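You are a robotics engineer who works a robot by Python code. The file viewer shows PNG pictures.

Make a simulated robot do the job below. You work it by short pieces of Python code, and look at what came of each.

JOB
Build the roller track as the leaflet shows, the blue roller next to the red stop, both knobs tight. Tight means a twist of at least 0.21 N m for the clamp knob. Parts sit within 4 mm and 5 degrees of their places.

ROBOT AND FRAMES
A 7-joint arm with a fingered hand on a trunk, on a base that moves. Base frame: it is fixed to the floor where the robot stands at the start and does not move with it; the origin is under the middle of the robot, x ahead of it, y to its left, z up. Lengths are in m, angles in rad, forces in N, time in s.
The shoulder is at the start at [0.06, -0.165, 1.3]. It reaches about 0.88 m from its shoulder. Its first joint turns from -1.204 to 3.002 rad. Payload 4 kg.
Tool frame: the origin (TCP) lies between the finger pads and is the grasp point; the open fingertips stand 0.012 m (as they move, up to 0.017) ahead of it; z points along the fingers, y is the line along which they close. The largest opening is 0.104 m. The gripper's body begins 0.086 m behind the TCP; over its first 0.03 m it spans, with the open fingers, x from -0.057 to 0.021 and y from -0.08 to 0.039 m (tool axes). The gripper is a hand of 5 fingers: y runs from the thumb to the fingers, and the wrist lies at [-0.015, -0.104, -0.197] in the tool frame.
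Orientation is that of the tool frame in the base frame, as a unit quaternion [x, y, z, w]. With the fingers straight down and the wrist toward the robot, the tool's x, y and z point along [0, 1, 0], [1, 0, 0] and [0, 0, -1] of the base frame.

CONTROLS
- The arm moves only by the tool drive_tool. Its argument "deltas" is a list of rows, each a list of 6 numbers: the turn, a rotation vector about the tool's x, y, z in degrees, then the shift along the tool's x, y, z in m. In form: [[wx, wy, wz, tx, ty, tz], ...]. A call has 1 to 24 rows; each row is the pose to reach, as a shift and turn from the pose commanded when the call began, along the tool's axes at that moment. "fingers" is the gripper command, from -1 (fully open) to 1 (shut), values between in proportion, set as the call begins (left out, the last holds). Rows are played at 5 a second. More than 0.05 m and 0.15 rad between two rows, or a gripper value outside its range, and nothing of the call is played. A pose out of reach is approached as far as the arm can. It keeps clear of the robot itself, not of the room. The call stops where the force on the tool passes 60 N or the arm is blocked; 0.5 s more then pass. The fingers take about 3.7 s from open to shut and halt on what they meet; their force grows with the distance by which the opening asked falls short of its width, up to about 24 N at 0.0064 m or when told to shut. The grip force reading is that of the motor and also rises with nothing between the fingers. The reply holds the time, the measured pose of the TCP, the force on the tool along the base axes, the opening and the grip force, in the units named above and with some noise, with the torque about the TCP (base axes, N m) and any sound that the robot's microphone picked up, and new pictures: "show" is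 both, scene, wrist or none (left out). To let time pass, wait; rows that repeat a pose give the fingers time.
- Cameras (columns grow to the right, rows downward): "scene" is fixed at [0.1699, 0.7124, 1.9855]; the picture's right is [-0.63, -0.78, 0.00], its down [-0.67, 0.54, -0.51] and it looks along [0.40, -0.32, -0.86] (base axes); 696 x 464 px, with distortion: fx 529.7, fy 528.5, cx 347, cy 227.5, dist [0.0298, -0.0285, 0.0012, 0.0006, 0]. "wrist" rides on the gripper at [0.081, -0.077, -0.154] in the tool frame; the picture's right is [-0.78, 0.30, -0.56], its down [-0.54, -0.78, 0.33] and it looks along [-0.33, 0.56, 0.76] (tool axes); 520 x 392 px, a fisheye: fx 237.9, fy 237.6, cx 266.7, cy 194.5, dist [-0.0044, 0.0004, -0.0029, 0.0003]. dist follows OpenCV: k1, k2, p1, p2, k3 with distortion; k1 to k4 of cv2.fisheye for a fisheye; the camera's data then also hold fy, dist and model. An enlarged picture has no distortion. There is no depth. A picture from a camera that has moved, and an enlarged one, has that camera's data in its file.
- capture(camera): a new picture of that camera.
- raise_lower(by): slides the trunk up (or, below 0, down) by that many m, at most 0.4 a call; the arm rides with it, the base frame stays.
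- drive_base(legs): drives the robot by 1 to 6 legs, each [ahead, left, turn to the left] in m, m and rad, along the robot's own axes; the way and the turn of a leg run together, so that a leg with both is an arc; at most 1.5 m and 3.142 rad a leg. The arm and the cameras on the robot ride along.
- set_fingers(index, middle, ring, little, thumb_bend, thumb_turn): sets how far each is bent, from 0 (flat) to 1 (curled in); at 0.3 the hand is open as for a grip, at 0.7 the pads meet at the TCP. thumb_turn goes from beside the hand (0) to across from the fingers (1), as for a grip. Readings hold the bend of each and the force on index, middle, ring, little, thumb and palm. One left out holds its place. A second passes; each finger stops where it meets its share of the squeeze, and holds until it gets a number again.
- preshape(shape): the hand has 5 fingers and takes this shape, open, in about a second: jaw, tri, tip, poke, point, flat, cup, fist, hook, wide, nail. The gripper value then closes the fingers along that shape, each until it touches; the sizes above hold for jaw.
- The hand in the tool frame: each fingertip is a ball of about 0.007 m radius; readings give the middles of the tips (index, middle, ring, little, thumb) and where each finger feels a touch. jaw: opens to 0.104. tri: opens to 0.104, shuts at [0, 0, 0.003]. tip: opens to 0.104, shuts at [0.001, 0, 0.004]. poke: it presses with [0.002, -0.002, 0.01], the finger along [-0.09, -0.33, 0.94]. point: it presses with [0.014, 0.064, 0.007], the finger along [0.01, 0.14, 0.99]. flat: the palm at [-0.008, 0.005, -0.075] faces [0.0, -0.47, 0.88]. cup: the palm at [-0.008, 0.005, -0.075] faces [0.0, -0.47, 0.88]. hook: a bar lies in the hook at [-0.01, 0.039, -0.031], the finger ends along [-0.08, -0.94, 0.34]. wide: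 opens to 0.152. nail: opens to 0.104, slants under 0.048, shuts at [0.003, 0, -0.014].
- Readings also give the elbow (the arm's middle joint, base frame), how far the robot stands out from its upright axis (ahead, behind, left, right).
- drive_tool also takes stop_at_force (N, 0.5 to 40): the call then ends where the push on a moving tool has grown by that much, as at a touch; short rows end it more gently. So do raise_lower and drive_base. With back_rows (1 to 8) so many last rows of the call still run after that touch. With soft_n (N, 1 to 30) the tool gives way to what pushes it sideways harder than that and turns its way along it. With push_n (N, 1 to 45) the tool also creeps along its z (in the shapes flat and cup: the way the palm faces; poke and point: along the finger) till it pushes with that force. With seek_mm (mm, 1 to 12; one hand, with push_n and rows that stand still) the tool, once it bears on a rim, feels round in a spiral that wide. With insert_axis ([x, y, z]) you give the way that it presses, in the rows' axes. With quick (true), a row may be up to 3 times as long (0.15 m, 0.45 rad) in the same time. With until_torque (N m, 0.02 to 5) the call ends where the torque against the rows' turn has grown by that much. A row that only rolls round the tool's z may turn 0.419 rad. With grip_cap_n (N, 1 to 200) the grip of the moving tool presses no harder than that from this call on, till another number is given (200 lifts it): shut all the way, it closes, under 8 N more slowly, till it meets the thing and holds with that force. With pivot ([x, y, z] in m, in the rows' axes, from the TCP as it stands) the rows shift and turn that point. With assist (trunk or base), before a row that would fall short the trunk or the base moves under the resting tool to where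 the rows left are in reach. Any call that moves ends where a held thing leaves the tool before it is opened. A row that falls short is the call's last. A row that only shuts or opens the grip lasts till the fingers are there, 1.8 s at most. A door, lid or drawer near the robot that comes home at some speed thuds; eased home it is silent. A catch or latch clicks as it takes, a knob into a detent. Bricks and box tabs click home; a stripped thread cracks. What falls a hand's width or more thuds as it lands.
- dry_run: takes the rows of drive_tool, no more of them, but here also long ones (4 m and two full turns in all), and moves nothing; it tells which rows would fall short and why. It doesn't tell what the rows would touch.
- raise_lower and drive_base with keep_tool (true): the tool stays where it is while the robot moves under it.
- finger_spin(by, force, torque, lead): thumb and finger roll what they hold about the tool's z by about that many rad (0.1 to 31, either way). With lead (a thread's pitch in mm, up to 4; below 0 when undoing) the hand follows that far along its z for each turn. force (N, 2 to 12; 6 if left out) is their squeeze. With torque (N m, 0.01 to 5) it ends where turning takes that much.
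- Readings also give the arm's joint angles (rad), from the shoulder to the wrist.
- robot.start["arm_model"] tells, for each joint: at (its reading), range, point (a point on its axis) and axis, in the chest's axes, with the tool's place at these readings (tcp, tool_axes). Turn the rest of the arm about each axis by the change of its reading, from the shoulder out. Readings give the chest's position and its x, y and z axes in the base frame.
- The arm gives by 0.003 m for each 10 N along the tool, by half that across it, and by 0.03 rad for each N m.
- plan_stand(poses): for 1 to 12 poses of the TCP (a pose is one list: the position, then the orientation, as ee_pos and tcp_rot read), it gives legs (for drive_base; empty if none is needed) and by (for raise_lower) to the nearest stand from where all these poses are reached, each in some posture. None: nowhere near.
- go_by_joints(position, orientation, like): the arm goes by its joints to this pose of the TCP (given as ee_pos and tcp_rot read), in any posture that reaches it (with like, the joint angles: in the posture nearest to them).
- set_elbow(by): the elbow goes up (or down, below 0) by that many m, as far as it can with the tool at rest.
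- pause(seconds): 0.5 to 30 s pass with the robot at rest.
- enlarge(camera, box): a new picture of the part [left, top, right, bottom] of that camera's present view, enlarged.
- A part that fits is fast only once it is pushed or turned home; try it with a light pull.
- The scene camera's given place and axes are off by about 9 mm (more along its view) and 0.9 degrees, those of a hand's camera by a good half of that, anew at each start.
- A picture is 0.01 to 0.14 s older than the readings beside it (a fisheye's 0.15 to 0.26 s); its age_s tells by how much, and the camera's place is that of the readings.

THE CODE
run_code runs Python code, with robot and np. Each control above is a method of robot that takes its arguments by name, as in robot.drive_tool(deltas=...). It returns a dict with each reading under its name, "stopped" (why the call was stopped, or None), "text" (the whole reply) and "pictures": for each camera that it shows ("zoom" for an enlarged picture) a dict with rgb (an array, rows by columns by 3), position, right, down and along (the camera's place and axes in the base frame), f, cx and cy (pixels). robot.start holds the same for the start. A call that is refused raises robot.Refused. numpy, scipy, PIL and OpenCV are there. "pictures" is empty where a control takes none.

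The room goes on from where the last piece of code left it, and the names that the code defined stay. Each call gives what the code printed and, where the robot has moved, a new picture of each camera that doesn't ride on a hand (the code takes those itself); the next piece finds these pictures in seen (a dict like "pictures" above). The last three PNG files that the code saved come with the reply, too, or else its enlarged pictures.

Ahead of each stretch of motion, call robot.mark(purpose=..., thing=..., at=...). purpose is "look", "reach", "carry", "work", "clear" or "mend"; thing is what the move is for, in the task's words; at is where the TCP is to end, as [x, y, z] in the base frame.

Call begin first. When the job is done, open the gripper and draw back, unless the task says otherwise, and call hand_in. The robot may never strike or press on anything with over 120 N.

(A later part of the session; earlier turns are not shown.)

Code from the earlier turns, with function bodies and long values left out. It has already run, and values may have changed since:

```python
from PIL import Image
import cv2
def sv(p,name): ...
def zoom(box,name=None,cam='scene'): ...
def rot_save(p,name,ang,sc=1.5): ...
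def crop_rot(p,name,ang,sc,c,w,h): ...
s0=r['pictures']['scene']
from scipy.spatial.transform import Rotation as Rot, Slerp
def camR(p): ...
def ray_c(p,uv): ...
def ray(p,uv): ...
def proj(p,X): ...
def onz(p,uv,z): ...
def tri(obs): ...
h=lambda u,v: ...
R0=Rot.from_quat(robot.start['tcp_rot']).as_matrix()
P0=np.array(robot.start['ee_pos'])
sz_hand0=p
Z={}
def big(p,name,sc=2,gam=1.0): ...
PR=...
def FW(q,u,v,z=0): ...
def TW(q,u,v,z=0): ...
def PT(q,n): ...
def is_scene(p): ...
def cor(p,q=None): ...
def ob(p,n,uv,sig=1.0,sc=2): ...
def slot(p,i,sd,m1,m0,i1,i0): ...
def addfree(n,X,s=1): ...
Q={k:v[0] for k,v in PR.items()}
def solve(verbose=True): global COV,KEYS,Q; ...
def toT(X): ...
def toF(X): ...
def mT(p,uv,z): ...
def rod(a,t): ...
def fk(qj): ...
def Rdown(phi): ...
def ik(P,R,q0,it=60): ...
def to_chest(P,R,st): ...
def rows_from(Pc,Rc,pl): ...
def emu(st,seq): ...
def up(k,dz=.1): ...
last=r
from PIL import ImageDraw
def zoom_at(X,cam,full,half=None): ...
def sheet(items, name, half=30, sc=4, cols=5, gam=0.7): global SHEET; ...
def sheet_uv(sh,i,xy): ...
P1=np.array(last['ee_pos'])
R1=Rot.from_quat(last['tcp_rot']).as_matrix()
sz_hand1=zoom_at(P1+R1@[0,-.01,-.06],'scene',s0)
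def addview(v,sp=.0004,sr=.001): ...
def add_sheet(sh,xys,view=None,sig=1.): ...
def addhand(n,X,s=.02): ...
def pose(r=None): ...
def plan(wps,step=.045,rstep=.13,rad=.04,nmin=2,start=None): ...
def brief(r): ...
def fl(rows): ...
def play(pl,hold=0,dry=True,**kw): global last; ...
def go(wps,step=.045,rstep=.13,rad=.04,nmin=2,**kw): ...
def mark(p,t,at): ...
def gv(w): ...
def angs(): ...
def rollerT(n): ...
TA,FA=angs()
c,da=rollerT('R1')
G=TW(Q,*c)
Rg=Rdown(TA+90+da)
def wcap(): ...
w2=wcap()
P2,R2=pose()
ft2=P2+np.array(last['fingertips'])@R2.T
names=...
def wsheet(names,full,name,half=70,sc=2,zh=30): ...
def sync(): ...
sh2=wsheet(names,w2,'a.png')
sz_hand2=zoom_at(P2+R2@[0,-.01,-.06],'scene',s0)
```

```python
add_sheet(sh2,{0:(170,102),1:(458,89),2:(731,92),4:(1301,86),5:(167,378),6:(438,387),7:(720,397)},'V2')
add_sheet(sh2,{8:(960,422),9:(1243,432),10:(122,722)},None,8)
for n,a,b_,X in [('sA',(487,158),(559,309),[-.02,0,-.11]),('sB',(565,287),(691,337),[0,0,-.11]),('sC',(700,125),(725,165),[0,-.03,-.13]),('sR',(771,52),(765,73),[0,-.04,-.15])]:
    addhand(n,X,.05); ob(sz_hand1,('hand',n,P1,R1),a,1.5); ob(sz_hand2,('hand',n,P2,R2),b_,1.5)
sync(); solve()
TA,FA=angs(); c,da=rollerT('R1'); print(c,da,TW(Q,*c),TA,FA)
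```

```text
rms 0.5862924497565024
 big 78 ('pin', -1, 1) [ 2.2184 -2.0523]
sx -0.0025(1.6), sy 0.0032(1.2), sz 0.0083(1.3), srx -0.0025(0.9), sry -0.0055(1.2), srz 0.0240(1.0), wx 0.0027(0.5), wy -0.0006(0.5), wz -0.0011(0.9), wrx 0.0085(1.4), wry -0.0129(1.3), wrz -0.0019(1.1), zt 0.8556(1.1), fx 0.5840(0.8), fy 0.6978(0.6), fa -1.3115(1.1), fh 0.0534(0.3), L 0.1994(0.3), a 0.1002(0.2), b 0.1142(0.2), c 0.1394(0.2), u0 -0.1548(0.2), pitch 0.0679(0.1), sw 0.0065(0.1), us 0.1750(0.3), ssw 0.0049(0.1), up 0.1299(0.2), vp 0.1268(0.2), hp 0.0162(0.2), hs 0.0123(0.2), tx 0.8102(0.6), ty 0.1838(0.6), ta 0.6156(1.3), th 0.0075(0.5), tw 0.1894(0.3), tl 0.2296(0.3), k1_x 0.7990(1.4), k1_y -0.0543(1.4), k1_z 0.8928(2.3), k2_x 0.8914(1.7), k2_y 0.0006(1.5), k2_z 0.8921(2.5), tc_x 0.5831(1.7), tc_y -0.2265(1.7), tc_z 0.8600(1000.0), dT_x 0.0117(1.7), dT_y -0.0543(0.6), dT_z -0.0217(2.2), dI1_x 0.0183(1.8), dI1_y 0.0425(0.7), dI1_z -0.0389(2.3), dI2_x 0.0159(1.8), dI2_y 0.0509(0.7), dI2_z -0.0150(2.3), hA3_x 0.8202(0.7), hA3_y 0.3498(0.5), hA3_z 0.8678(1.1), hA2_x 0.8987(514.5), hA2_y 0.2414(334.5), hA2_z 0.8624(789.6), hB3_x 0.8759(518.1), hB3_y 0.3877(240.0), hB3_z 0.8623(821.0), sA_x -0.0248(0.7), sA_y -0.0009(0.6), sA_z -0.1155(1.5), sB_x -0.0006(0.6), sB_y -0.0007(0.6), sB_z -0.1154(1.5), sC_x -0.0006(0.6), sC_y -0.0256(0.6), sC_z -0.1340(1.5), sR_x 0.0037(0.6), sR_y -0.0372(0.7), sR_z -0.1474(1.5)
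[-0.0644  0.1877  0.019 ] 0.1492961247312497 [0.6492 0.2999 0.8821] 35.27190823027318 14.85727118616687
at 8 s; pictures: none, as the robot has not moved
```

```python
Rg=Rdown(TA+90+da); C1=TW(Q,*c); G=C1+Rg@[.003,0,0]
mark('reach','steel roller',G)
go([(G+[0,0,.025],Rg),(G,Rg)],step=.02)
print(last['fingertips'])
last=robot.drive_tool(deltas=[[0]*6],fingers=1,grip_cap_n=18); brief(last); print(last['text'])
w3=wcap(); big(w3,'a.png',2,.8)
p=zoom_at(G,'scene',s0); big(p,'b.png',1.5,.6)
```

```text
t 9.1 P [0.645  0.2976 0.8809] yaw 125.38 zaxis [-0.009  0.003] F [0.9, 0.7, 1.4] M [-0.03, -0.01, 0.02] gap 0.0506 grip 0.1 [0.1, 0.1, 0.0, 0.1, 0.0, 0.0] elbow [0.6516, 0.002, 1.3017] q [1.468, 2.122, -2.288, 1.943, 2.265, -0.55, -1.607] STOP None
    joints allow a turn about the tool's z of : [1.396, -2.967]
[[0.0062, 0.0314, 0.0048], [-0.0105, 0.0325, 0.0043], [-0.0267, 0.0332, -0.0006], [-0.0435, 0.0345, -0.0124], [-0.0002, -0.0326, 0.0029]]
t 10.6 P [0.645  0.2981 0.8808] yaw 125.53 zaxis [-0.009  0.003] F [-0.1, 0.9, -0.3] M [0.01, 0.0, 0.1] gap 0.0309 grip 17.5 [8.6, 4.8, 2.7, 0.2, 15.4, 0.1] elbow [0.6516, 0.002, 1.3017] q [1.47, 2.122, -2.288, 1.943, 2.265, -0.552, -1.607] STOP None
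    mean force : [-0.22, 0.42, -0.03]
    touch : [[0.0062, 0.0184, 0.0047], [-0.0108, 0.0178, 0.0029], [-0.0287, 0.0176, 0.0002], [-0.0411, 0.015, -0.0088], [-0.0003, -0.0186, 0.0026]]
    joints allow a turn about the tool's z of : [1.396, -2.967]
time: 10.6
ee_pos: [0.645, 0.2981, 0.8808]
tcp_rot: [-0.305, 0.952, 0.003, -0.004]
force: [-0.1, 0.9, -0.3]
mean force: [-0.22, 0.42, -0.03]
moment: [0.01, 0.0, 0.1]
finger_gap: 0.0309
gripper_force: 17.5
shape: jaw
bend: [0.58, 0.58, 0.58, 0.62, 0.57, 1.0]
finger forces: [8.6, 4.8, 2.7, 0.2, 15.4, 0.1]
fingertips: [[0.0049, 0.0226, 0.0041], [-0.0112, 0.023, 0.004], [-0.0281, 0.0231, 0.0008], [-0.0424, 0.0201, -0.0122], [0.0012, -0.0249, 0.0028]]
touch: [[0.0062, 0.0184, 0.0047], [-0.0108, 0.0178, 0.0029], [-0.0287, 0.0176, 0.0002], [-0.0411, 0.015, -0.0088], [-0.0003, -0.0186, 0.0026]]
joint angles: [1.47, 2.122, -2.288, 1.943, 2.265, -0.552, -1.607]
elbow: [0.6516, 0.002, 1.3017]
joints allow a turn about the tool's z of: [1.396, -2.967]
trunk travel left (down, up): [-0.795, 0.115]
robot x, y, heading: [0.2033, 0.1573, 1.463]
stands out: [0.255, 0.24, 0.24, 0.566]
chest position: [0.2097, 0.1548, 1.2992]
chest axes: [[0.1055, 0.9944, 0.0003], [-0.9944, 0.1055, 0.004], [0.0039, -0.0007, 1.0]]
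at 11 s; pictures: scene, a.png, b.png
```

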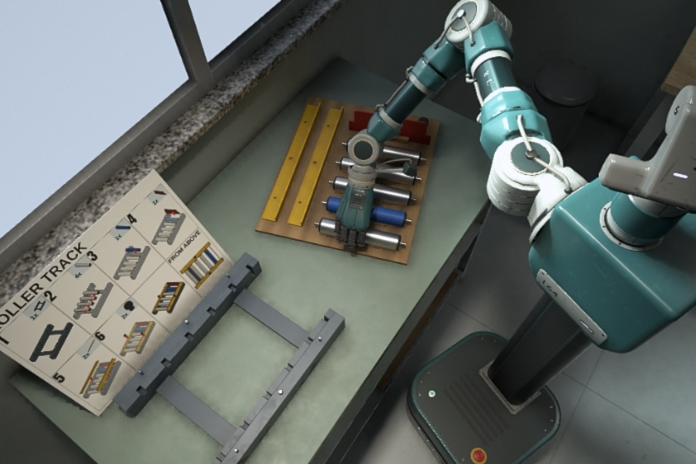

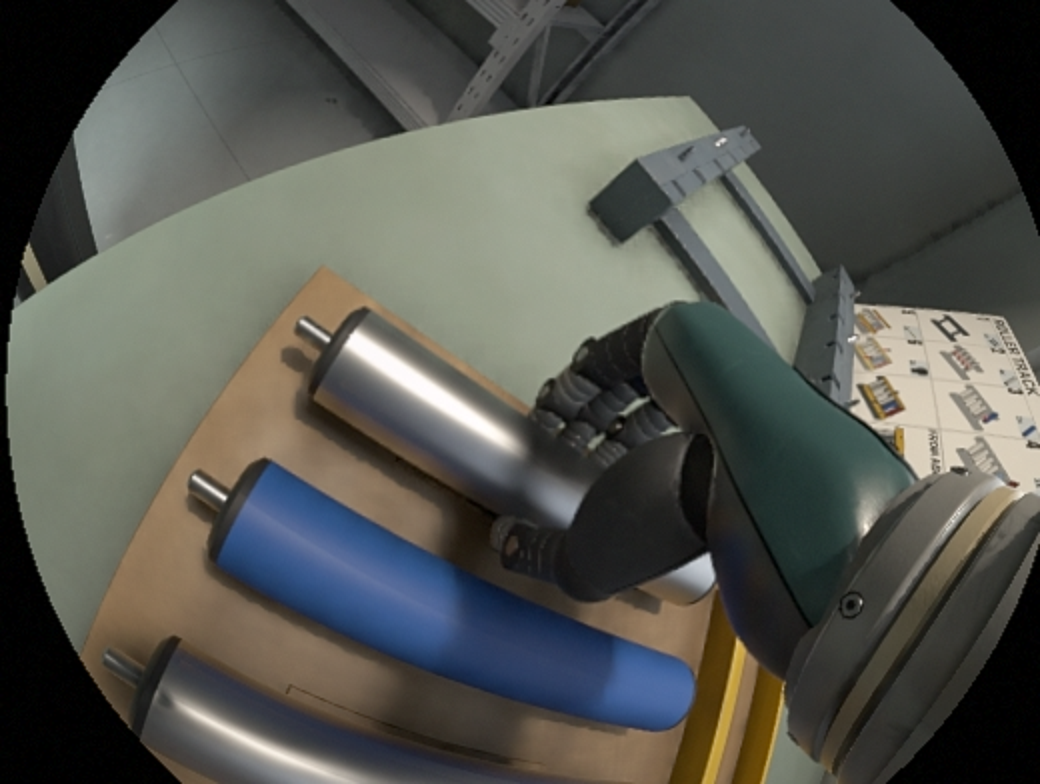

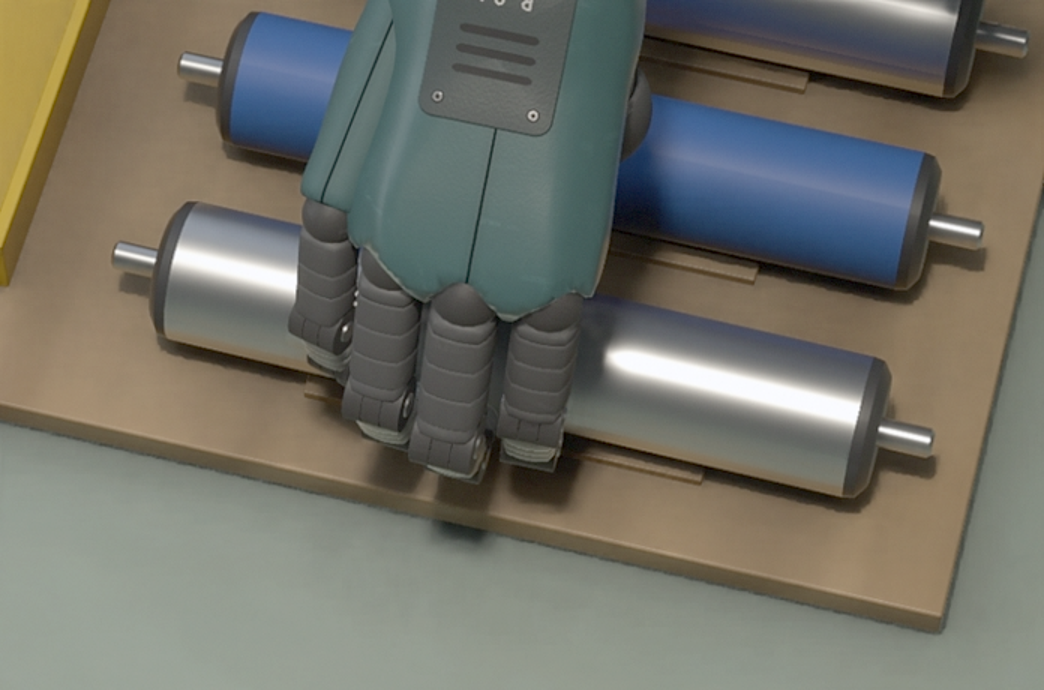

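```python
P3,R3=pose(); ob(p,('hand','sA',P3,R3),(437.5,96),1.5,1.5); ob(p,('hand','sB',P3,R3),(532.5,115.5),1.5,1.5)
# commanded pose, tracked from here on
CMD=[np.array([.646,.3002,.8806]),Rot.from_rotvec([.001,.004,0]).as_matrix()@Rg]; print(CMD[1][:,2])
def play(pl,hold=0,dry=True,**kw):
    global last,CMD
    pl=list(pl)+[pl[-1]]*hold; P,R=CMD; Pm,Rm=pose(); off=Pm-P; offR=Rm@R.T
    if dry:
        sub=pl if len(pl)<=24 else [pl[i] for i in np.linspace(0,len(pl)-1,24).astype(int)]
        t=robot.dry_run(deltas=fl(rows_from(P,R,sub)))['text']
        if not t.startswith('every row'): print(t); raise RuntimeError('reach')
    while pl:
        ch,pl=pl[:24],pl[24:]
        last=robot.drive_tool(deltas=fl(rows_from(P,R,ch)),**kw); brief(last); P,R=ch[-1]; CMD=[P,R]
        if last['stopped'] or 'push_n' in kw or 'soft_n' in kw:
            Pm,Rm=pose(); CMD=[Pm-off,offR.T@Rm]
            if last['stopped']: break
    Pm,Rm=pose(); print('   meas-cmd mm',((Pm-CMD[0])*1000).round(1),'mrad',(Rot.from_matrix(Rm@CMD[1].T).as_rotvec()*1000).round(1),'chest',last['chest position'])
    return last
def go(wps,step=.045,rstep=.13,rad=.04,nmin=2,**kw): return play(plan(wps,step,rstep,rad,nmin,start=CMD),**kw)
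def slotP(i,z=0): return FW(Q,Q['u0']+(i-1)*Q['pitch'],0,z)
Rf=Rdown(FA+90); off_t=R3.T@(C1-P3); print(off_t)
T=slotP(4,.028)-Rf@off_t
mark('carry','steel roller',slotP(4,-.006))
go([(CMD[0]+[0,0,.10],Rg),(T+[0,0,.05],Rf),(T,Rf)],rad=.05)
print(last['fingertips'])
w4=wcap(); big(w4,'a.png',2,.8)
p4=zoom_at(T,'scene',s0,66); big(p4,'b.png',2,.6)
```

```text
[-0.004  0.001 -1.   ]
[-0.0045 -0.001  -0.0013]
t 14.3 P [0.5936 0.6465 0.9357] yaw 105.06 zaxis [0.004 0.001] F [-0.8, 0.4, -1.7] M [0.02, 0.02, 0.01] gap 0.0295 grip 18.2 [8.5, 4.4, 3.0, 0.8, 16.4, 0.1] elbow [0.7084, 0.2559, 1.2447] q [0.977, 1.304, -1.354, 1.716, 1.283, -0.599, 0.11] STOP None
    touch : [[0.0058, 0.017, 0.0032], [-0.0115, 0.0167, 0.0031], [-0.0285, 0.0177, -0.0004], [-0.0418, 0.0139, -0.0086], [-0.0004, -0.0194, 0.0019]]
    joints allow a turn about the tool's z of : [2.967, -2.793]
   meas-cmd mm [ 1.6 -3.7  0. ] mrad [ 0.5 -4.   3.5] chest [0.2108, 0.158, 1.2998]
[[0.0053, 0.0213, 0.0044], [-0.0119, 0.0227, 0.0042], [-0.0273, 0.0217, 0.0012], [-0.0419, 0.019, -0.0125], [0.0003, -0.0256, 0.0033]]
at 14 s; pictures: scene, a.png, b.png
```

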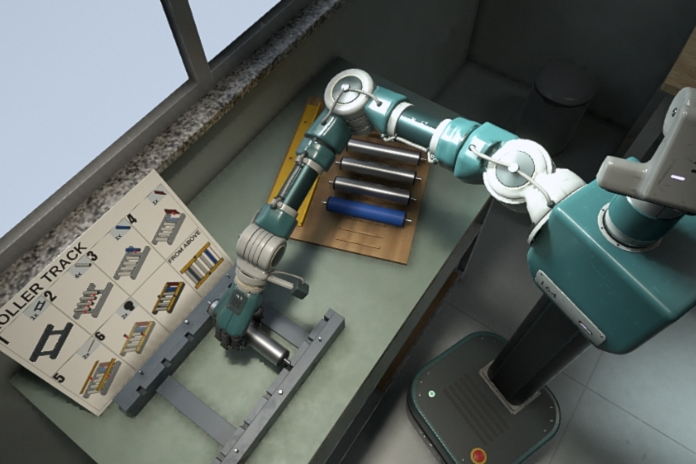

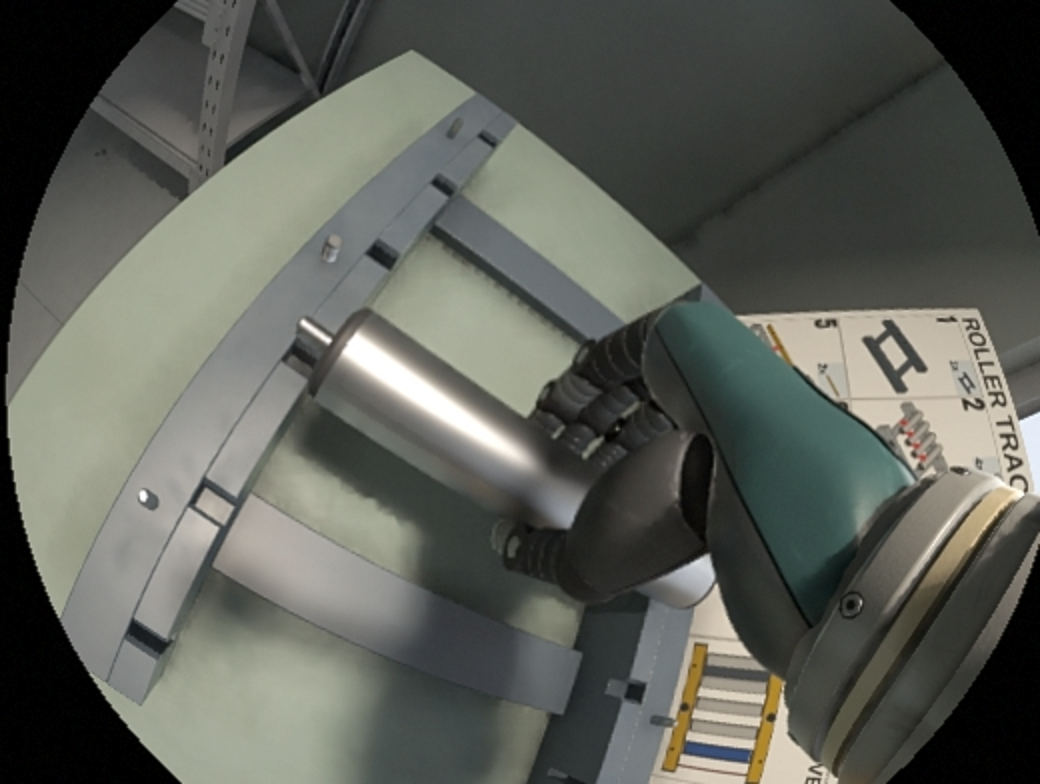

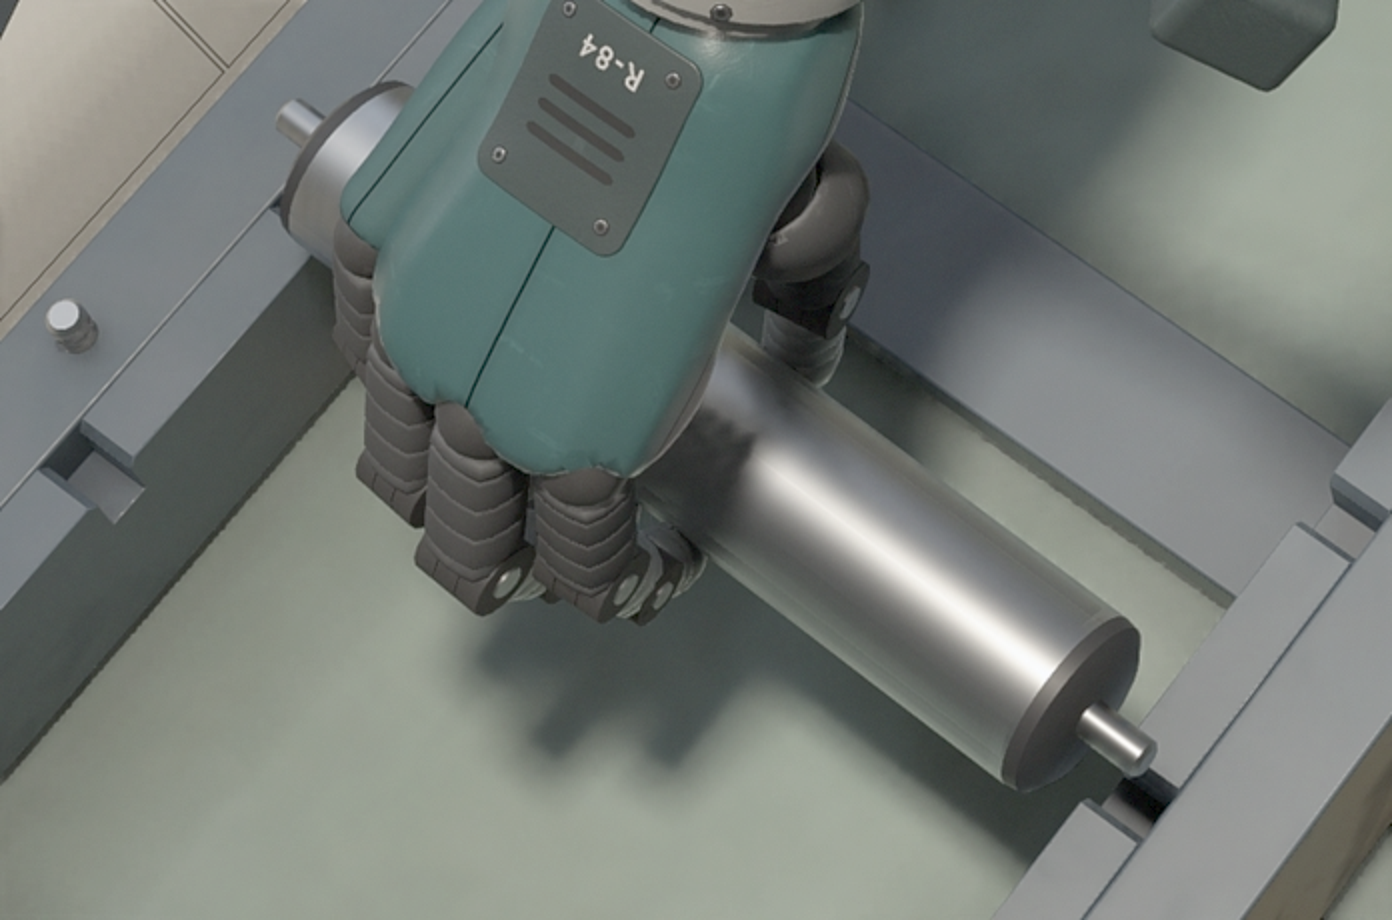

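```python
P4,R4=pose()
for n,a in [('sA',(499,154)),('sB',(601,226)),('sC',(673,79)),('sR',(721,12))]: ob(p4,('hand',n,P4,R4),a,1.5)
Cr=P4+R4@off_t; ax_t=R3.T@Rg[:,0]; axw=R4@ax_t
names=[('pin',1,-1),('stud',-1),('pin',-1,-1),('pin',1,1),('slot',5,-1,-1,'b'),('fix',Cr+.112*axw)]
it=[]
for n in names:
    p=zoom_at(PT(Q,n),'wrist',w4,30); it.append((p,proj(cor(p),PT(Q,n))[0],n))
for n in [('fix',Cr+.112*axw),('fix',Cr-.112*axw)]:
    p=zoom_at(PT(Q,n),'scene',s0); it.append((p,proj(cor(p),PT(Q,n))[0],n))
sh4=sheet(it[:6],'a.png',70,2,3); sh4b=sheet(it[6:],'b.png',30,6)
```

```text
at 14 s; pictures: a.png, b.png
```

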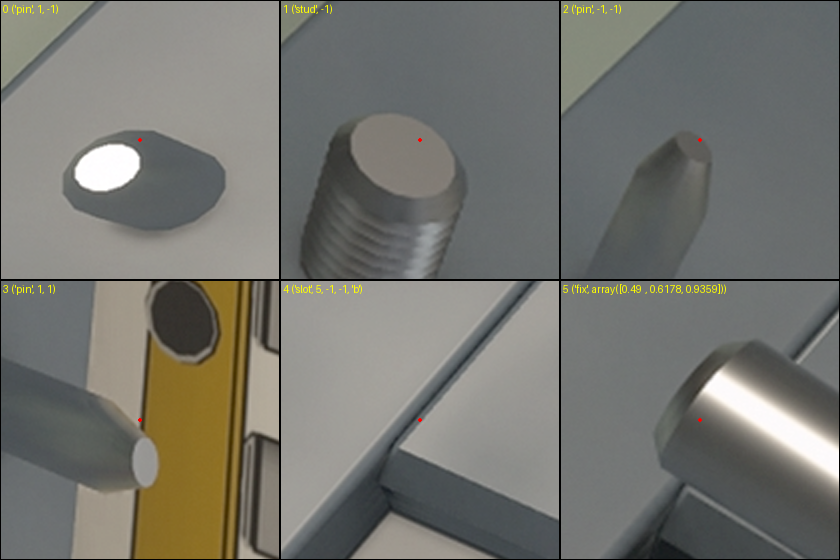

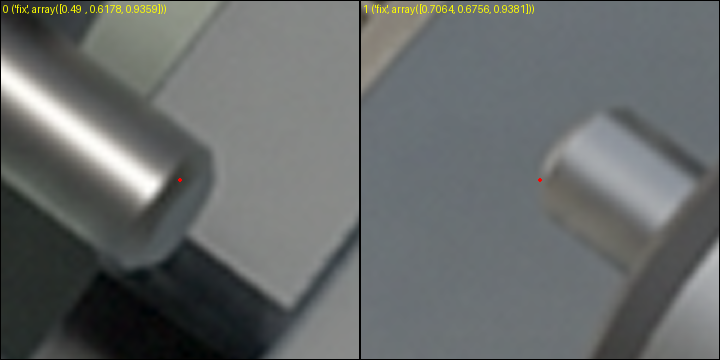

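```python
add_sheet(sh4,{0:(107,167),1:(403,155),2:(693,147),3:(145,462)},'V4'); sync(); solve()
print({k:round(Q[k]*1000,1) for k in Q if k.startswith('V')})
Xn,e=tri([(cor(sh4[0][5][0]|{'view':'V4'}),sheet_uv(sh4,5,(707.5,406))),(cor(sh4b[0][0][0]),sheet_uv(sh4b,0,(157,202)))]); print(toF(Xn),e,R4.T@(Xn-P4))
def circ(C,ax,r,n=40):
    ax=ax/np.linalg.norm(ax); a=np.cross(ax,[0.1,0.05,1]); a/=np.linalg.norm(a); b=np.cross(ax,a); t=np.linspace(0,2*np.pi,n)
    return C+r*(np.outer(np.cos(t),a)+np.outer(np.sin(t),b))
def overlay(items,curves,name,S=460,cols=3,gam=.7):
    # items: (pic, centre3d, half px)
    rows=(len(items)+cols-1)//cols; out=Image.new('RGB',(S*min(cols,len(items)),S*rows)); info=[]
    for i,(p,X,half) in enumerate(items):
        c=cor(p); uv=proj(c,X)[0]; sc=S/2/half; a=(255*(p['rgb']/255.)**gam).astype(np.uint8)
        M=np.array([[sc,0,S/2-sc*uv[0]],[0,sc,S/2-sc*uv[1]]],float); im=Image.fromarray(cv2.warpAffine(a,M,(S,S),flags=cv2.INTER_CUBIC)); d=ImageDraw.Draw(im)
        for cv,col in curves:
            u=(proj(c,cv)-uv)*sc+S/2
            if np.abs(u).max()<1e5: d.line([tuple(x) for x in u],fill=col)
        d.rectangle([0,0,S-1,S-1],outline=(0,0,0)); out.paste(im,((i%cols)*S,(i//cols)*S)); info.append((p,uv,sc,np.array([(i%cols)*S+S/2,(i//cols)*S+S/2])))
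    out.save(name); return info
def ov_uv(info,i,xy): p,uv,sc,o=info[i]; return cor(p),uv+(np.array(xy)-o)/sc
def roller_curves(C,ax):
    return [(circ(C+s*d*ax,ax,r),(255,0,0)) for s in (1,-1) for d,r in [(.112,.004),(.113,.003),(.095,.019),(.098,.016)]]
def slot_curves(i): return [(np.array([PT(Q,('slot',i,e,sd,w)) for e,w in [(1,'a'),(1,'b'),(-1,'b'),(-1,'a')]]),(0,255,0)) for sd in (1,-1)]
o,d=ray(cor(sh4b[0][1][0]),sheet_uv(sh4b,1,(574,160)))
for L_ in (.222,.223,.224):
    t=np.roots([1,2*d@(o-Xn),(o-Xn)@(o-Xn)-L_**2]).max(); Xf=o+t*d; print(L_,toF(Xf),R4.T@(Xf-P4))
Cr=(Xn+Xf)/2; axw=(Xn-Xf)/np.linalg.norm(Xn-Xf)
pa=zoom_at(Cr+.1*axw,'wrist',w4,40)|{'view':'V4'}; pb=zoom_at(Cr-.1*axw,'wrist',w4,40)|{'view':'V4'}
inf=overlay([(pa,Cr+.1*axw,220),(pb,Cr-.095*axw,150),(sh4b[0][0][0],Cr+.105*axw,70),(sh4b[0][1][0],Cr-.105*axw,70)],roller_curves(Cr,axw)+slot_curves(4),'a.png',520,2)
```

```text
rms 0.6089798629804855
 big 78 ('pin', -1, 1) [ 2.5353 -2.2452]
sx -0.0041(1.3), sy 0.0041(1.1), sz 0.0101(1.2), srx -0.0017(0.9), sry -0.0042(1.0), srz 0.0248(0.8), wx 0.0029(0.5), wy -0.0006(0.5), wz -0.0002(0.9), wrx 0.0082(0.9), wry -0.0130(1.1), wrz -0.0013(0.9), zt 0.8557(1.0), fx 0.5846(0.6), fy 0.6973(0.6), fa -1.3126(0.8), fh 0.0534(0.3), L 0.1991(0.3), a 0.1000(0.1), b 0.1140(0.2), c 0.1392(0.2), u0 -0.1545(0.2), pitch 0.0678(0.1), sw 0.0065(0.1), us 0.1747(0.3), ssw 0.0049(0.1), up 0.1297(0.2), vp 0.1265(0.2), hp 0.0162(0.2), hs 0.0122(0.2), tx 0.8101(0.6), ty 0.1836(0.6), ta 0.6144(1.0), th 0.0075(0.4), tw 0.1890(0.2), tl 0.2296(0.3), k1_x 0.7991(1.4), k1_y -0.0548(1.4), k1_z 0.8923(2.3), k2_x 0.8914(1.7), k2_y -0.0001(1.5), k2_z 0.8916(2.5), tc_x 0.5833(1.7), tc_y -0.2267(1.7), tc_z 0.8600(1000.0), dT_x 0.0110(1.5), dT_y -0.0544(0.6), dT_z -0.0206(2.1), dI1_x 0.0175(1.6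), dI1_y 0.0424(0.7), dI1_z -0.0378(2.2), dI2_x 0.0152(1.6), dI2_y 0.0507(0.7), dI2_z -0.0139(2.2), hA3_x 0.8199(0.6), hA3_y 0.3495(0.5), hA3_z 0.8682(1.0), hA2_x 0.8985(514.2), hA2_y 0.2410(336.0), hA2_z 0.8625(789.1), hB3_x 0.8758(518.0), hB3_y 0.3872(241.5), hB3_z 0.8624(820.6), sA_x -0.0249(0.5), sA_y -0.0008(0.6), sA_z -0.1148(1.3), sB_x -0.0008(0.5), sB_y -0.0007(0.6), sB_z -0.1148(1.3), sC_x -0.0006(0.6), sC_y -0.0255(0.6), sC_z -0.1337(1.4), sR_x 0.0037(0.6), sR_y -0.0371(0.6), sR_z -0.1471(1.4)
{'V1x': np.float64(-0.3), 'V1rx': np.float64(0.9), 'V1y': np.float64(0.1), 'V1ry': np.float64(-0.2), 'V1z': np.float64(0.6), 'V1rz': np.float64(0.5), 'V2x': np.float64(0.8), 'V2rx': np.float64(-0.8), 'V2y': np.float64(-0.4), 'V2ry': np.float64(-1.1), 'V2z': np.float64(-0.2), 'V2rz': np.float64(-1.2), 'V4x': np.float64(-0.1), 'V4rx': np.float64(0.6), 'V4y': np.float64(1.2), 'V4ry': np.float64(0.4), 'V4z': np.float64(-0.3), 'V4rz': np.float64(0.4)}
[ 0.0511 -0.1112  0.0281] [0.0001, 0.0001] [ 0.1069  0.0008 -0.0019]
0.222 [0.0546 0.1108 0.0307] [-0.115  -0.0037 -0.0036]
0.223 [0.0549 0.1118 0.0286] [-0.116  -0.004  -0.0015]
0.224 [0.0553 0.1128 0.0266] [-0.117  -0.0044  0.0005]
at 14 s; pictures: a.png
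```

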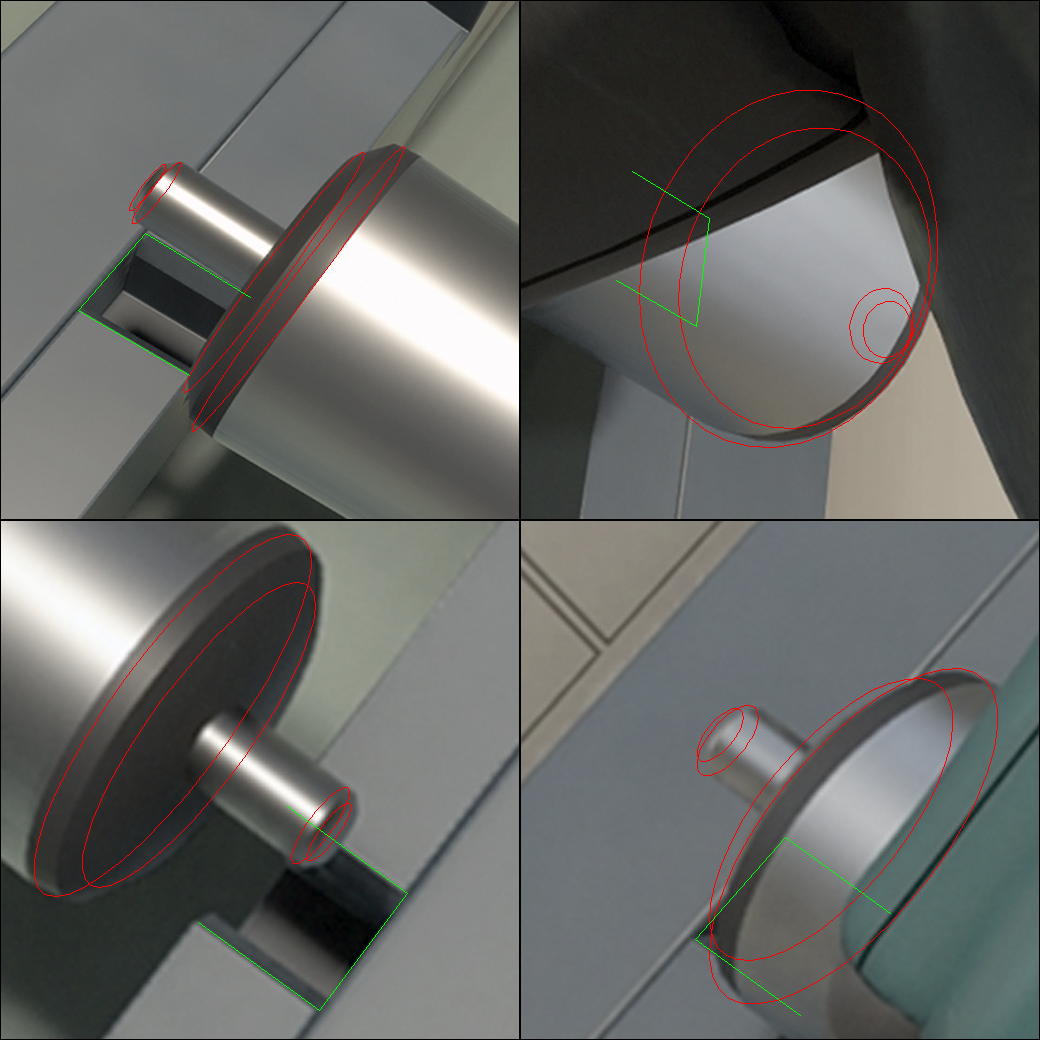

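```python
def onv(p,uv,v):
    o,d=ray(cor(p),uv); a=toF(o); b=toF(o+d)-a; return a+b*(v-a[1])/b[1]
print([onv(Z['f1'],h(*uv),Q['a']) for uv in [(799,526),(768,562),(1014,356),(996,378),(893,519)]])
def rigid(C,Ct,dR):
    # commanded pose that takes the held thing's point C to Ct and turns it by dR
    Pm,Rm=pose(); return CMD[0]+(Ct+dR@(Pm-C)-Pm),dR@CMD[1]
def Rz(deg): return rod([0,0,1],np.radians(deg))
Cn=FW(Q,.053,0,.0288)
Pa,Ra=rigid(Cn,slotP(4,.014),Rz(.95)); Pb,_=rigid(Cn,slotP(4,-.009),Rz(.95))
go([(Pa,Ra),(Pb,Ra)],step=.008,rad=.005,stop_at_force=4)
def look_roller(i,z,name='a.png'):
    C=slotP(i,z); ax=Rdown(FA+90)[:,0]; w=wcap()
    pa=zoom_at(C+.1*ax,'wrist',w,40); pn=zoom_at(C+.11*ax,'scene',s0); pf=zoom_at(C-.11*ax,'scene',s0)
    return overlay([(pa,C+.105*ax,150),(pn,C+.105*ax,50),(pf,C-.105*ax,50)],roller_curves(C,ax)+slot_curves(i),name,460,3)
def roller_curves(C,ax):
    return [(circ(C+s*d*ax,ax,r),(255,0,0)) for s in (1,-1) for d,r in [(.1112,.004),(.0925,.019)]]
inf=look_roller(4,-.008)
```

```text
[array([ 0.1214,  0.1   , -0.0129]), array([ 0.1127,  0.1   , -0.0131]), array([ 0.1774,  0.1   , -0.036 ]), array([ 0.1719,  0.1   , -0.0364]), array([ 0.1397,  0.1   , -0.0433])]
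t 16.5 P [0.5914 0.6515 0.8982] yaw 105.51 zaxis [0.002 0.   ] F [0.1, 0.1, -1.4] M [0.03, -0.04, 0.02] gap 0.0296 grip 18.2 [8.5, 4.4, 3.0, 1.5, 17.3, 0.0] elbow [0.7039, 0.27, 1.2314] q [0.963, 1.246, -1.421, 1.637, 1.274, -0.517, 0.093] STOP None
    touch : [[0.0057, 0.017, 0.0037], [-0.0114, 0.0167, 0.0029], [-0.0279, 0.017, 0.0], [-0.043, 0.0139, -0.009], [-0.001, -0.0205, 0.0021]]
    joints allow a turn about the tool's z of : [0.0, 0.0]
   meas-cmd mm [ 0.4 -2.6  0.3] mrad [ 0.3 -2.  -5.1] chest [0.2107, 0.158, 1.3]
at 17 s; pictures: scene, a.png
```

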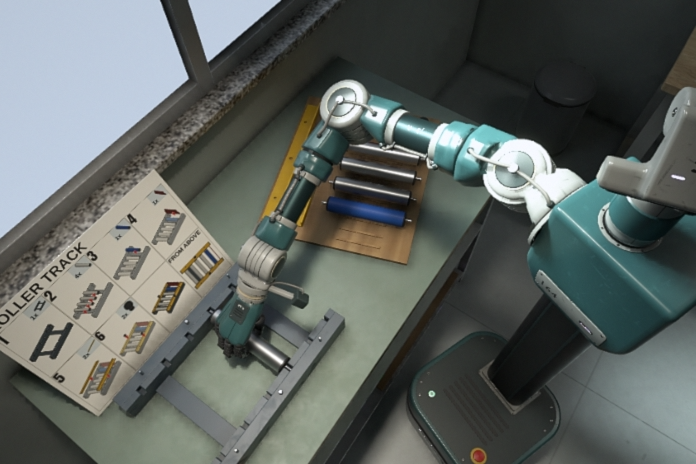

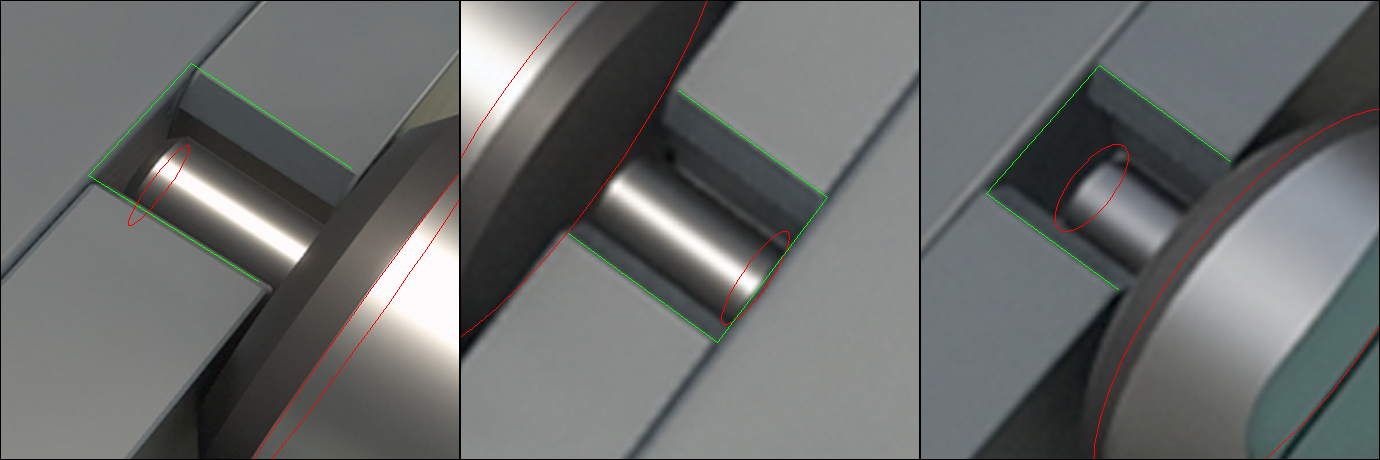

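```python
def handray(p,uv,P,R):
    o,d=ray(cor(p),uv); return R.T@(o-P),R.T@d
def onx(p,uv,P,R,x):
    o,d=handray(p,uv,P,R); return o+d*(x-o[0])/d[0]
print('closed: idx PIP',onx(p4,h(627,590),P4,R4,.017),'idx DIP',onx(p4,h(664,595),P4,R4,.015),'mid PIP',onx(p4,h(507,580),P4,R4,-.001),'thumb',onx(p4,h(850,303),P4,R4,.011))
print('open: mid PIP',onx(sz_hand0,(174,119),P0,R0,-.001),'mid DIP',onx(sz_hand0,(139,181),P0,R0,-.002))
print('wrist idx',onx(w2,h(592,337),P2,R2,.017),onx(w2,h(553,376),P2,R2,.015),onx(w2,h(507,567),P2,R2,.011))
print('wrist idx closed',onx(w4,h(583,352),P4,R4,.017),onx(w4,h(547,392),P4,R4,.015),onx(w4,h(513,546),P4,R4,.011))
for n in ['R2','R3','R4','R5']: print(rollerT(n))
```

```text
closed: idx PIP [ 0.017   0.0359 -0.0332] idx DIP [ 0.015   0.0294 -0.0099] mid PIP [-0.001   0.0478 -0.0378] thumb [ 0.011  -0.0339 -0.0216]
open: mid PIP [-0.001   0.0616 -0.0436] mid DIP [-0.002   0.0636 -0.0148]
wrist idx [ 0.017   0.0462 -0.0356] [ 0.015   0.0401 -0.01  ] [ 0.011  -0.0424 -0.0196]
wrist idx closed [ 0.017   0.0372 -0.0348] [ 0.015   0.0289 -0.0127] [ 0.011  -0.0362 -0.021 ]
(array([-0.0645,  0.1236,  0.019 ]), np.float64(0.25241665744665226))
(array([-0.0646,  0.0602,  0.019 ]), np.float64(0.2787565505396711))
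(array([-0.0646, -0.0043,  0.019 ]), np.float64(0.32663405426449416))
(array([-0.0646, -0.0679,  0.019 ]), np.float64(0.2565902491047312))
at 17 s; pictures: none, as the robot has not moved
```

```python
TA,FA=angs()
def release_to(wps,w,nhold=2,step=.045,rad=.04,**kw):
    pl=[tuple(CMD)]*nhold+plan(wps,step=step,rad=rad,start=CMD)
    return play(pl,fingers=gv(w),**kw)
SAG_T=np.array([-.001,-.0023,.0003])
c,da=rollerT('R3'); Rg=Rdown(TA+90+da); C1=TW(Q,*c); G=C1+Rg@[.003,-.001,-.001]
mark('reach','steel roller',G)
release_to([(CMD[0]+[0,0,.085],CMD[1]),(G-SAG_T+[0,0,.10],Rg),(G-SAG_T+[0,0,.036],Rg)],.046)
print(Rg.T@(pose()[0]-G))
w5=wcap(); ax=Rg[:,0]
pa=zoom_at(C1+.1*ax,'wrist',w5,40); pb=zoom_at(C1+[0,0,.02],'wrist',w5,70)
inf=overlay([(pa,C1+.105*ax,200),(pb,C1+[0,0,.02],260)],roller_curves(C1,ax),'a.png',460,3)
```

```text
t 22.0 P [0.7223 0.1926 0.9196] yaw 125.38 zaxis [0.004 0.006] F [0.8, 0.0, -0.7] M [0.01, -0.01, 0.0] gap 0.0442 grip 0.1 [0.0, 0.0, 0.1, 0.0, 0.0, 0.0] elbow [0.5998, -0.0578, 1.3094] q [1.477, 2.367, -2.138, 1.733, 2.335, -0.955, -1.855] STOP None
    joints allow a turn about the tool's z of : [1.745, -2.094]
   meas-cmd mm [ 0.6 -2.7  0.6] mrad [ 5.6 -4.5 -1.7] chest [0.2102, 0.1536, 1.2987]
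[-0.001  -0.0013 -0.0363]
at 22 s; pictures: scene, a.png
```

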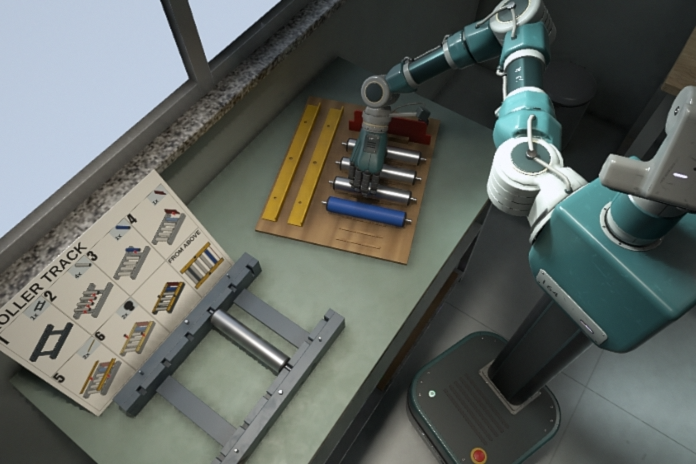

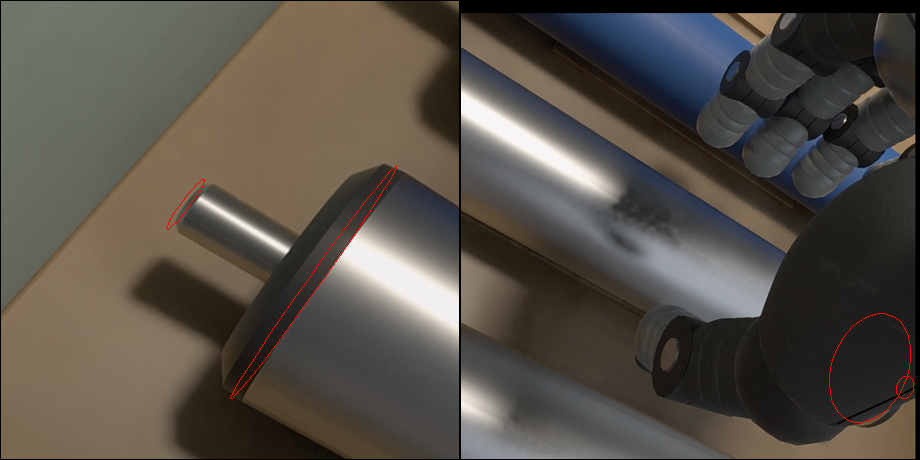

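```python
def grip(f=1,cap=18,n=1):
    global last
    last=robot.drive_tool(deltas=[[0]*6]*n,fingers=f,grip_cap_n=cap); brief(last); print(last['fingertips'])
go([(G-SAG_T+Rg@[0,.001,0],Rg)],step=.012,stop_at_force=6)
assert not last['stopped']
grip()
assert .026<last['finger_gap']<.036 and last['finger forces'][4]>10
def carry_roller(i,sag,dyaw=.9):
    global off_t,Rf,T
    Pg,Rm=pose(); off_t=Rm.T@(C1-Pg); ft=np.array(last['fingertips']); off_t[1]=(ft[:2,1].mean()+ft[4,1])/2-.0005; print('off',off_t)
    Rf=Rdown(FA+90+dyaw); T=slotP(i,.024)-Rf@off_t-sag
    mark('carry',THING,slotP(i,-.009))
    go([(CMD[0]+[0,0,.10],CMD[1]),(T+[0,0,.055],Rf),(T,Rf)],rad=.05)
THING='steel roller'
carry_roller(3,np.array([.001,-.0025,0]))
inf=look_roller(3,.024)
```

```text
t 24.1 P [0.7225 0.194  0.8815] yaw 125.39 zaxis [0.004 0.008] F [0.8, -0.9, 0.9] M [0.05, 0.05, -0.07] gap 0.0447 grip 0.0 [0.0, 1.9, 0.1, 0.0, 0.0, 0.1] elbow [0.6108, -0.0495, 1.2902] q [1.567, 2.321, -2.271, 1.662, 2.337, -0.906, -1.908] STOP None
    touch : [None, [-0.0111, 0.0507, -0.0063], None, None, None]
    joints allow a turn about the tool's z of : [1.745, -2.269]
   meas-cmd mm [ 1.4 -2.1 -1.5] mrad [ 7.5 -3.9 -1.7] chest [0.2109, 0.1527, 1.3018]
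t 25.4 P [0.7217 0.1945 0.8828] yaw 125.53 zaxis [0.003 0.005] F [0.1, 0.0, -0.9] M [0.0, 0.01, 0.08] gap 0.0313 grip 17.8 [9.5, 5.1, 3.3, 0.0, 17.2, 0.0] elbow [0.6108, -0.0495, 1.2902] q [1.564, 2.321, -2.271, 1.667, 2.335, -0.904, -1.908] STOP None
    mean force : [-0.16, 0.38, 0.43]
    touch : [[0.005, 0.0185, 0.0042], [-0.0106, 0.018, 0.0041], [-0.0274, 0.0181, 0.0], None, [0.0001, -0.02, 0.0036]]
    joints allow a turn about the tool's z of : [1.745, -2.269]
[[0.0055, 0.0236, 0.0044], [-0.0114, 0.0228, 0.0049], [-0.0273, 0.0227, 0.0008], [-0.0428, 0.0195, -0.0116], [-0.0006, -0.0242, 0.0031]]
off [-0.0013 -0.001   0.0006]
t 30.0 P [0.579  0.718  0.9343] yaw 105.51 zaxis [0. 0.] F [0.5, 0.4, -2.7] M [0.0, 0.02, 0.02] gap 0.0296 grip 18.9 [8.4, 4.7, 3.6, 0.2, 16.7, 0.0] elbow [0.6852, 0.315, 1.2205] q [1.066, 1.103, -1.36, 1.494, 1.34, -0.667, 0.03] STOP None
    touch : [[0.0062, 0.0168, 0.0047], [-0.0109, 0.0174, 0.0033], [-0.0276, 0.0173, 0.0001], None, [-0.0018, -0.02, 0.0032]]
    joints allow a turn about the tool's z of : [3.142, -1.571]
   meas-cmd mm [ 1.8 -0.7  0.7] mrad [ 0.   0.  -3.1] chest [0.2107, 0.1592, 1.3008]
at 30 s; pictures: scene, a.png
```

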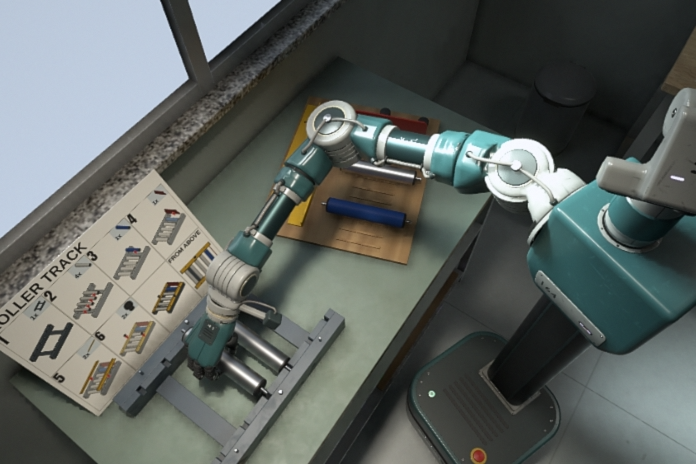

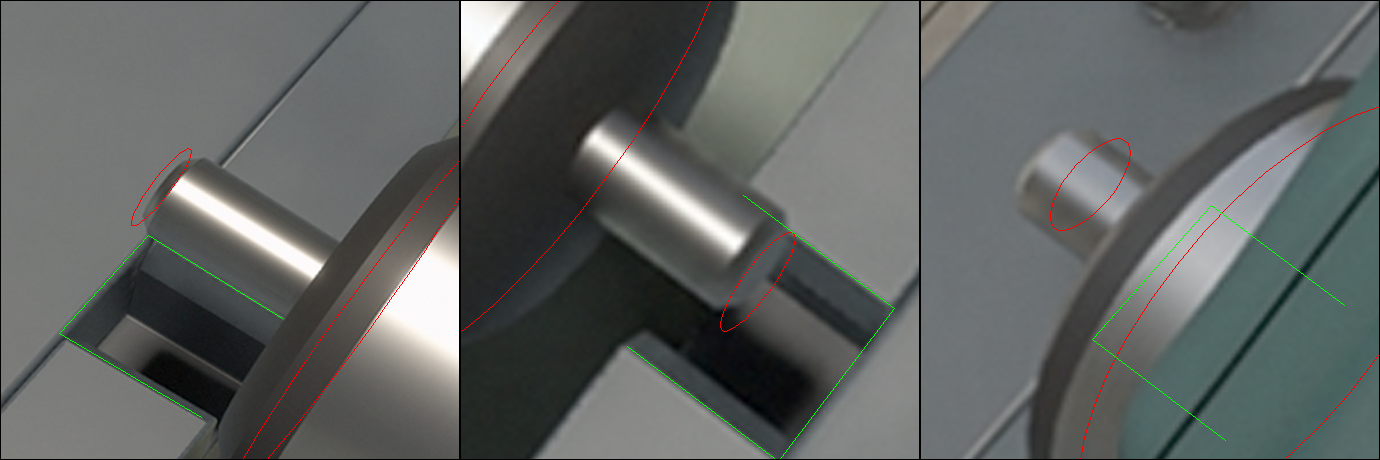

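```python
def meas_roller(inf,a,b,c):
    Xn,e=tri([ov_uv(inf,0,a),ov_uv(inf,1,b)]); o,d=ray(*ov_uv(inf,2,c))
    t=np.roots([1,2*d@(o-Xn),(o-Xn)@(o-Xn)-.2226**2]).max(); Xf=o+t*d; Xl=o+d*(Xn[2]-o[2])/d[2]
    print('near',toF(Xn),e,'far',toF(Xf),'far if level',toF(Xl)); Xf=(Xf+Xl)/2
    D=toF(Xf)-toF(Xn); yaw=np.degrees(np.arctan2(D[0],D[1])); print('yaw corr',yaw); return (Xn+Xf)/2,yaw
def lower_roller(i,Cn,yaw):
    print('shift',(toF(slotP(i,.024))-toF(Cn))*1000)
    Pa,Ra=rigid(Cn,slotP(i,.014),Rz(yaw)); Pb,_=rigid(Cn,slotP(i,-.009),Rz(yaw))
    go([(Pa,Ra),(Pb,Ra)],step=.008,rad=.005,stop_at_force=4)
    return look_roller(i,-.009)
Cn,yaw=meas_roller(inf,(176.5,195.5),(739,250),(1048,172))
assert abs(yaw)<2
inf=lower_roller(3,Cn,yaw)
```

```text
near [-0.0181 -0.1094  0.0261] [0.0002, 0.0002] far [-0.0202  0.1132  0.0267] far if level [-0.0202  0.1135  0.0261]
yaw corr -0.5504631687194618
shift [ 0.2689 -1.9718 -2.2421]
t 31.9 P [0.5763 0.7154 0.9004] yaw 105.17 zaxis [-0.002 -0.   ] F [-0.3, -0.5, -0.3] M [-0.04, -0.04, 0.02] gap 0.0292 grip 18.5 [9.0, 5.2, 3.0, 0.5, 16.6, 0.1] elbow [0.679, 0.3206, 1.2047] q [1.005, 1.068, -1.368, 1.443, 1.314, -0.597, 0.031] STOP None
    touch : [[0.0068, 0.0177, 0.0038], [-0.011, 0.0183, 0.0028], [-0.0268, 0.0183, -0.0003], [-0.0422, 0.0143, -0.009], [-0.0019, -0.0194, 0.0028]]
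    joints allow a turn about the tool's z of : [2.967, -1.396]
   meas-cmd mm [ 0.9 -2.5  2. ] mrad [-0.3  2.   0.6] chest [0.2105, 0.1593, 1.3008]
at 32 s; pictures: scene, a.png
```

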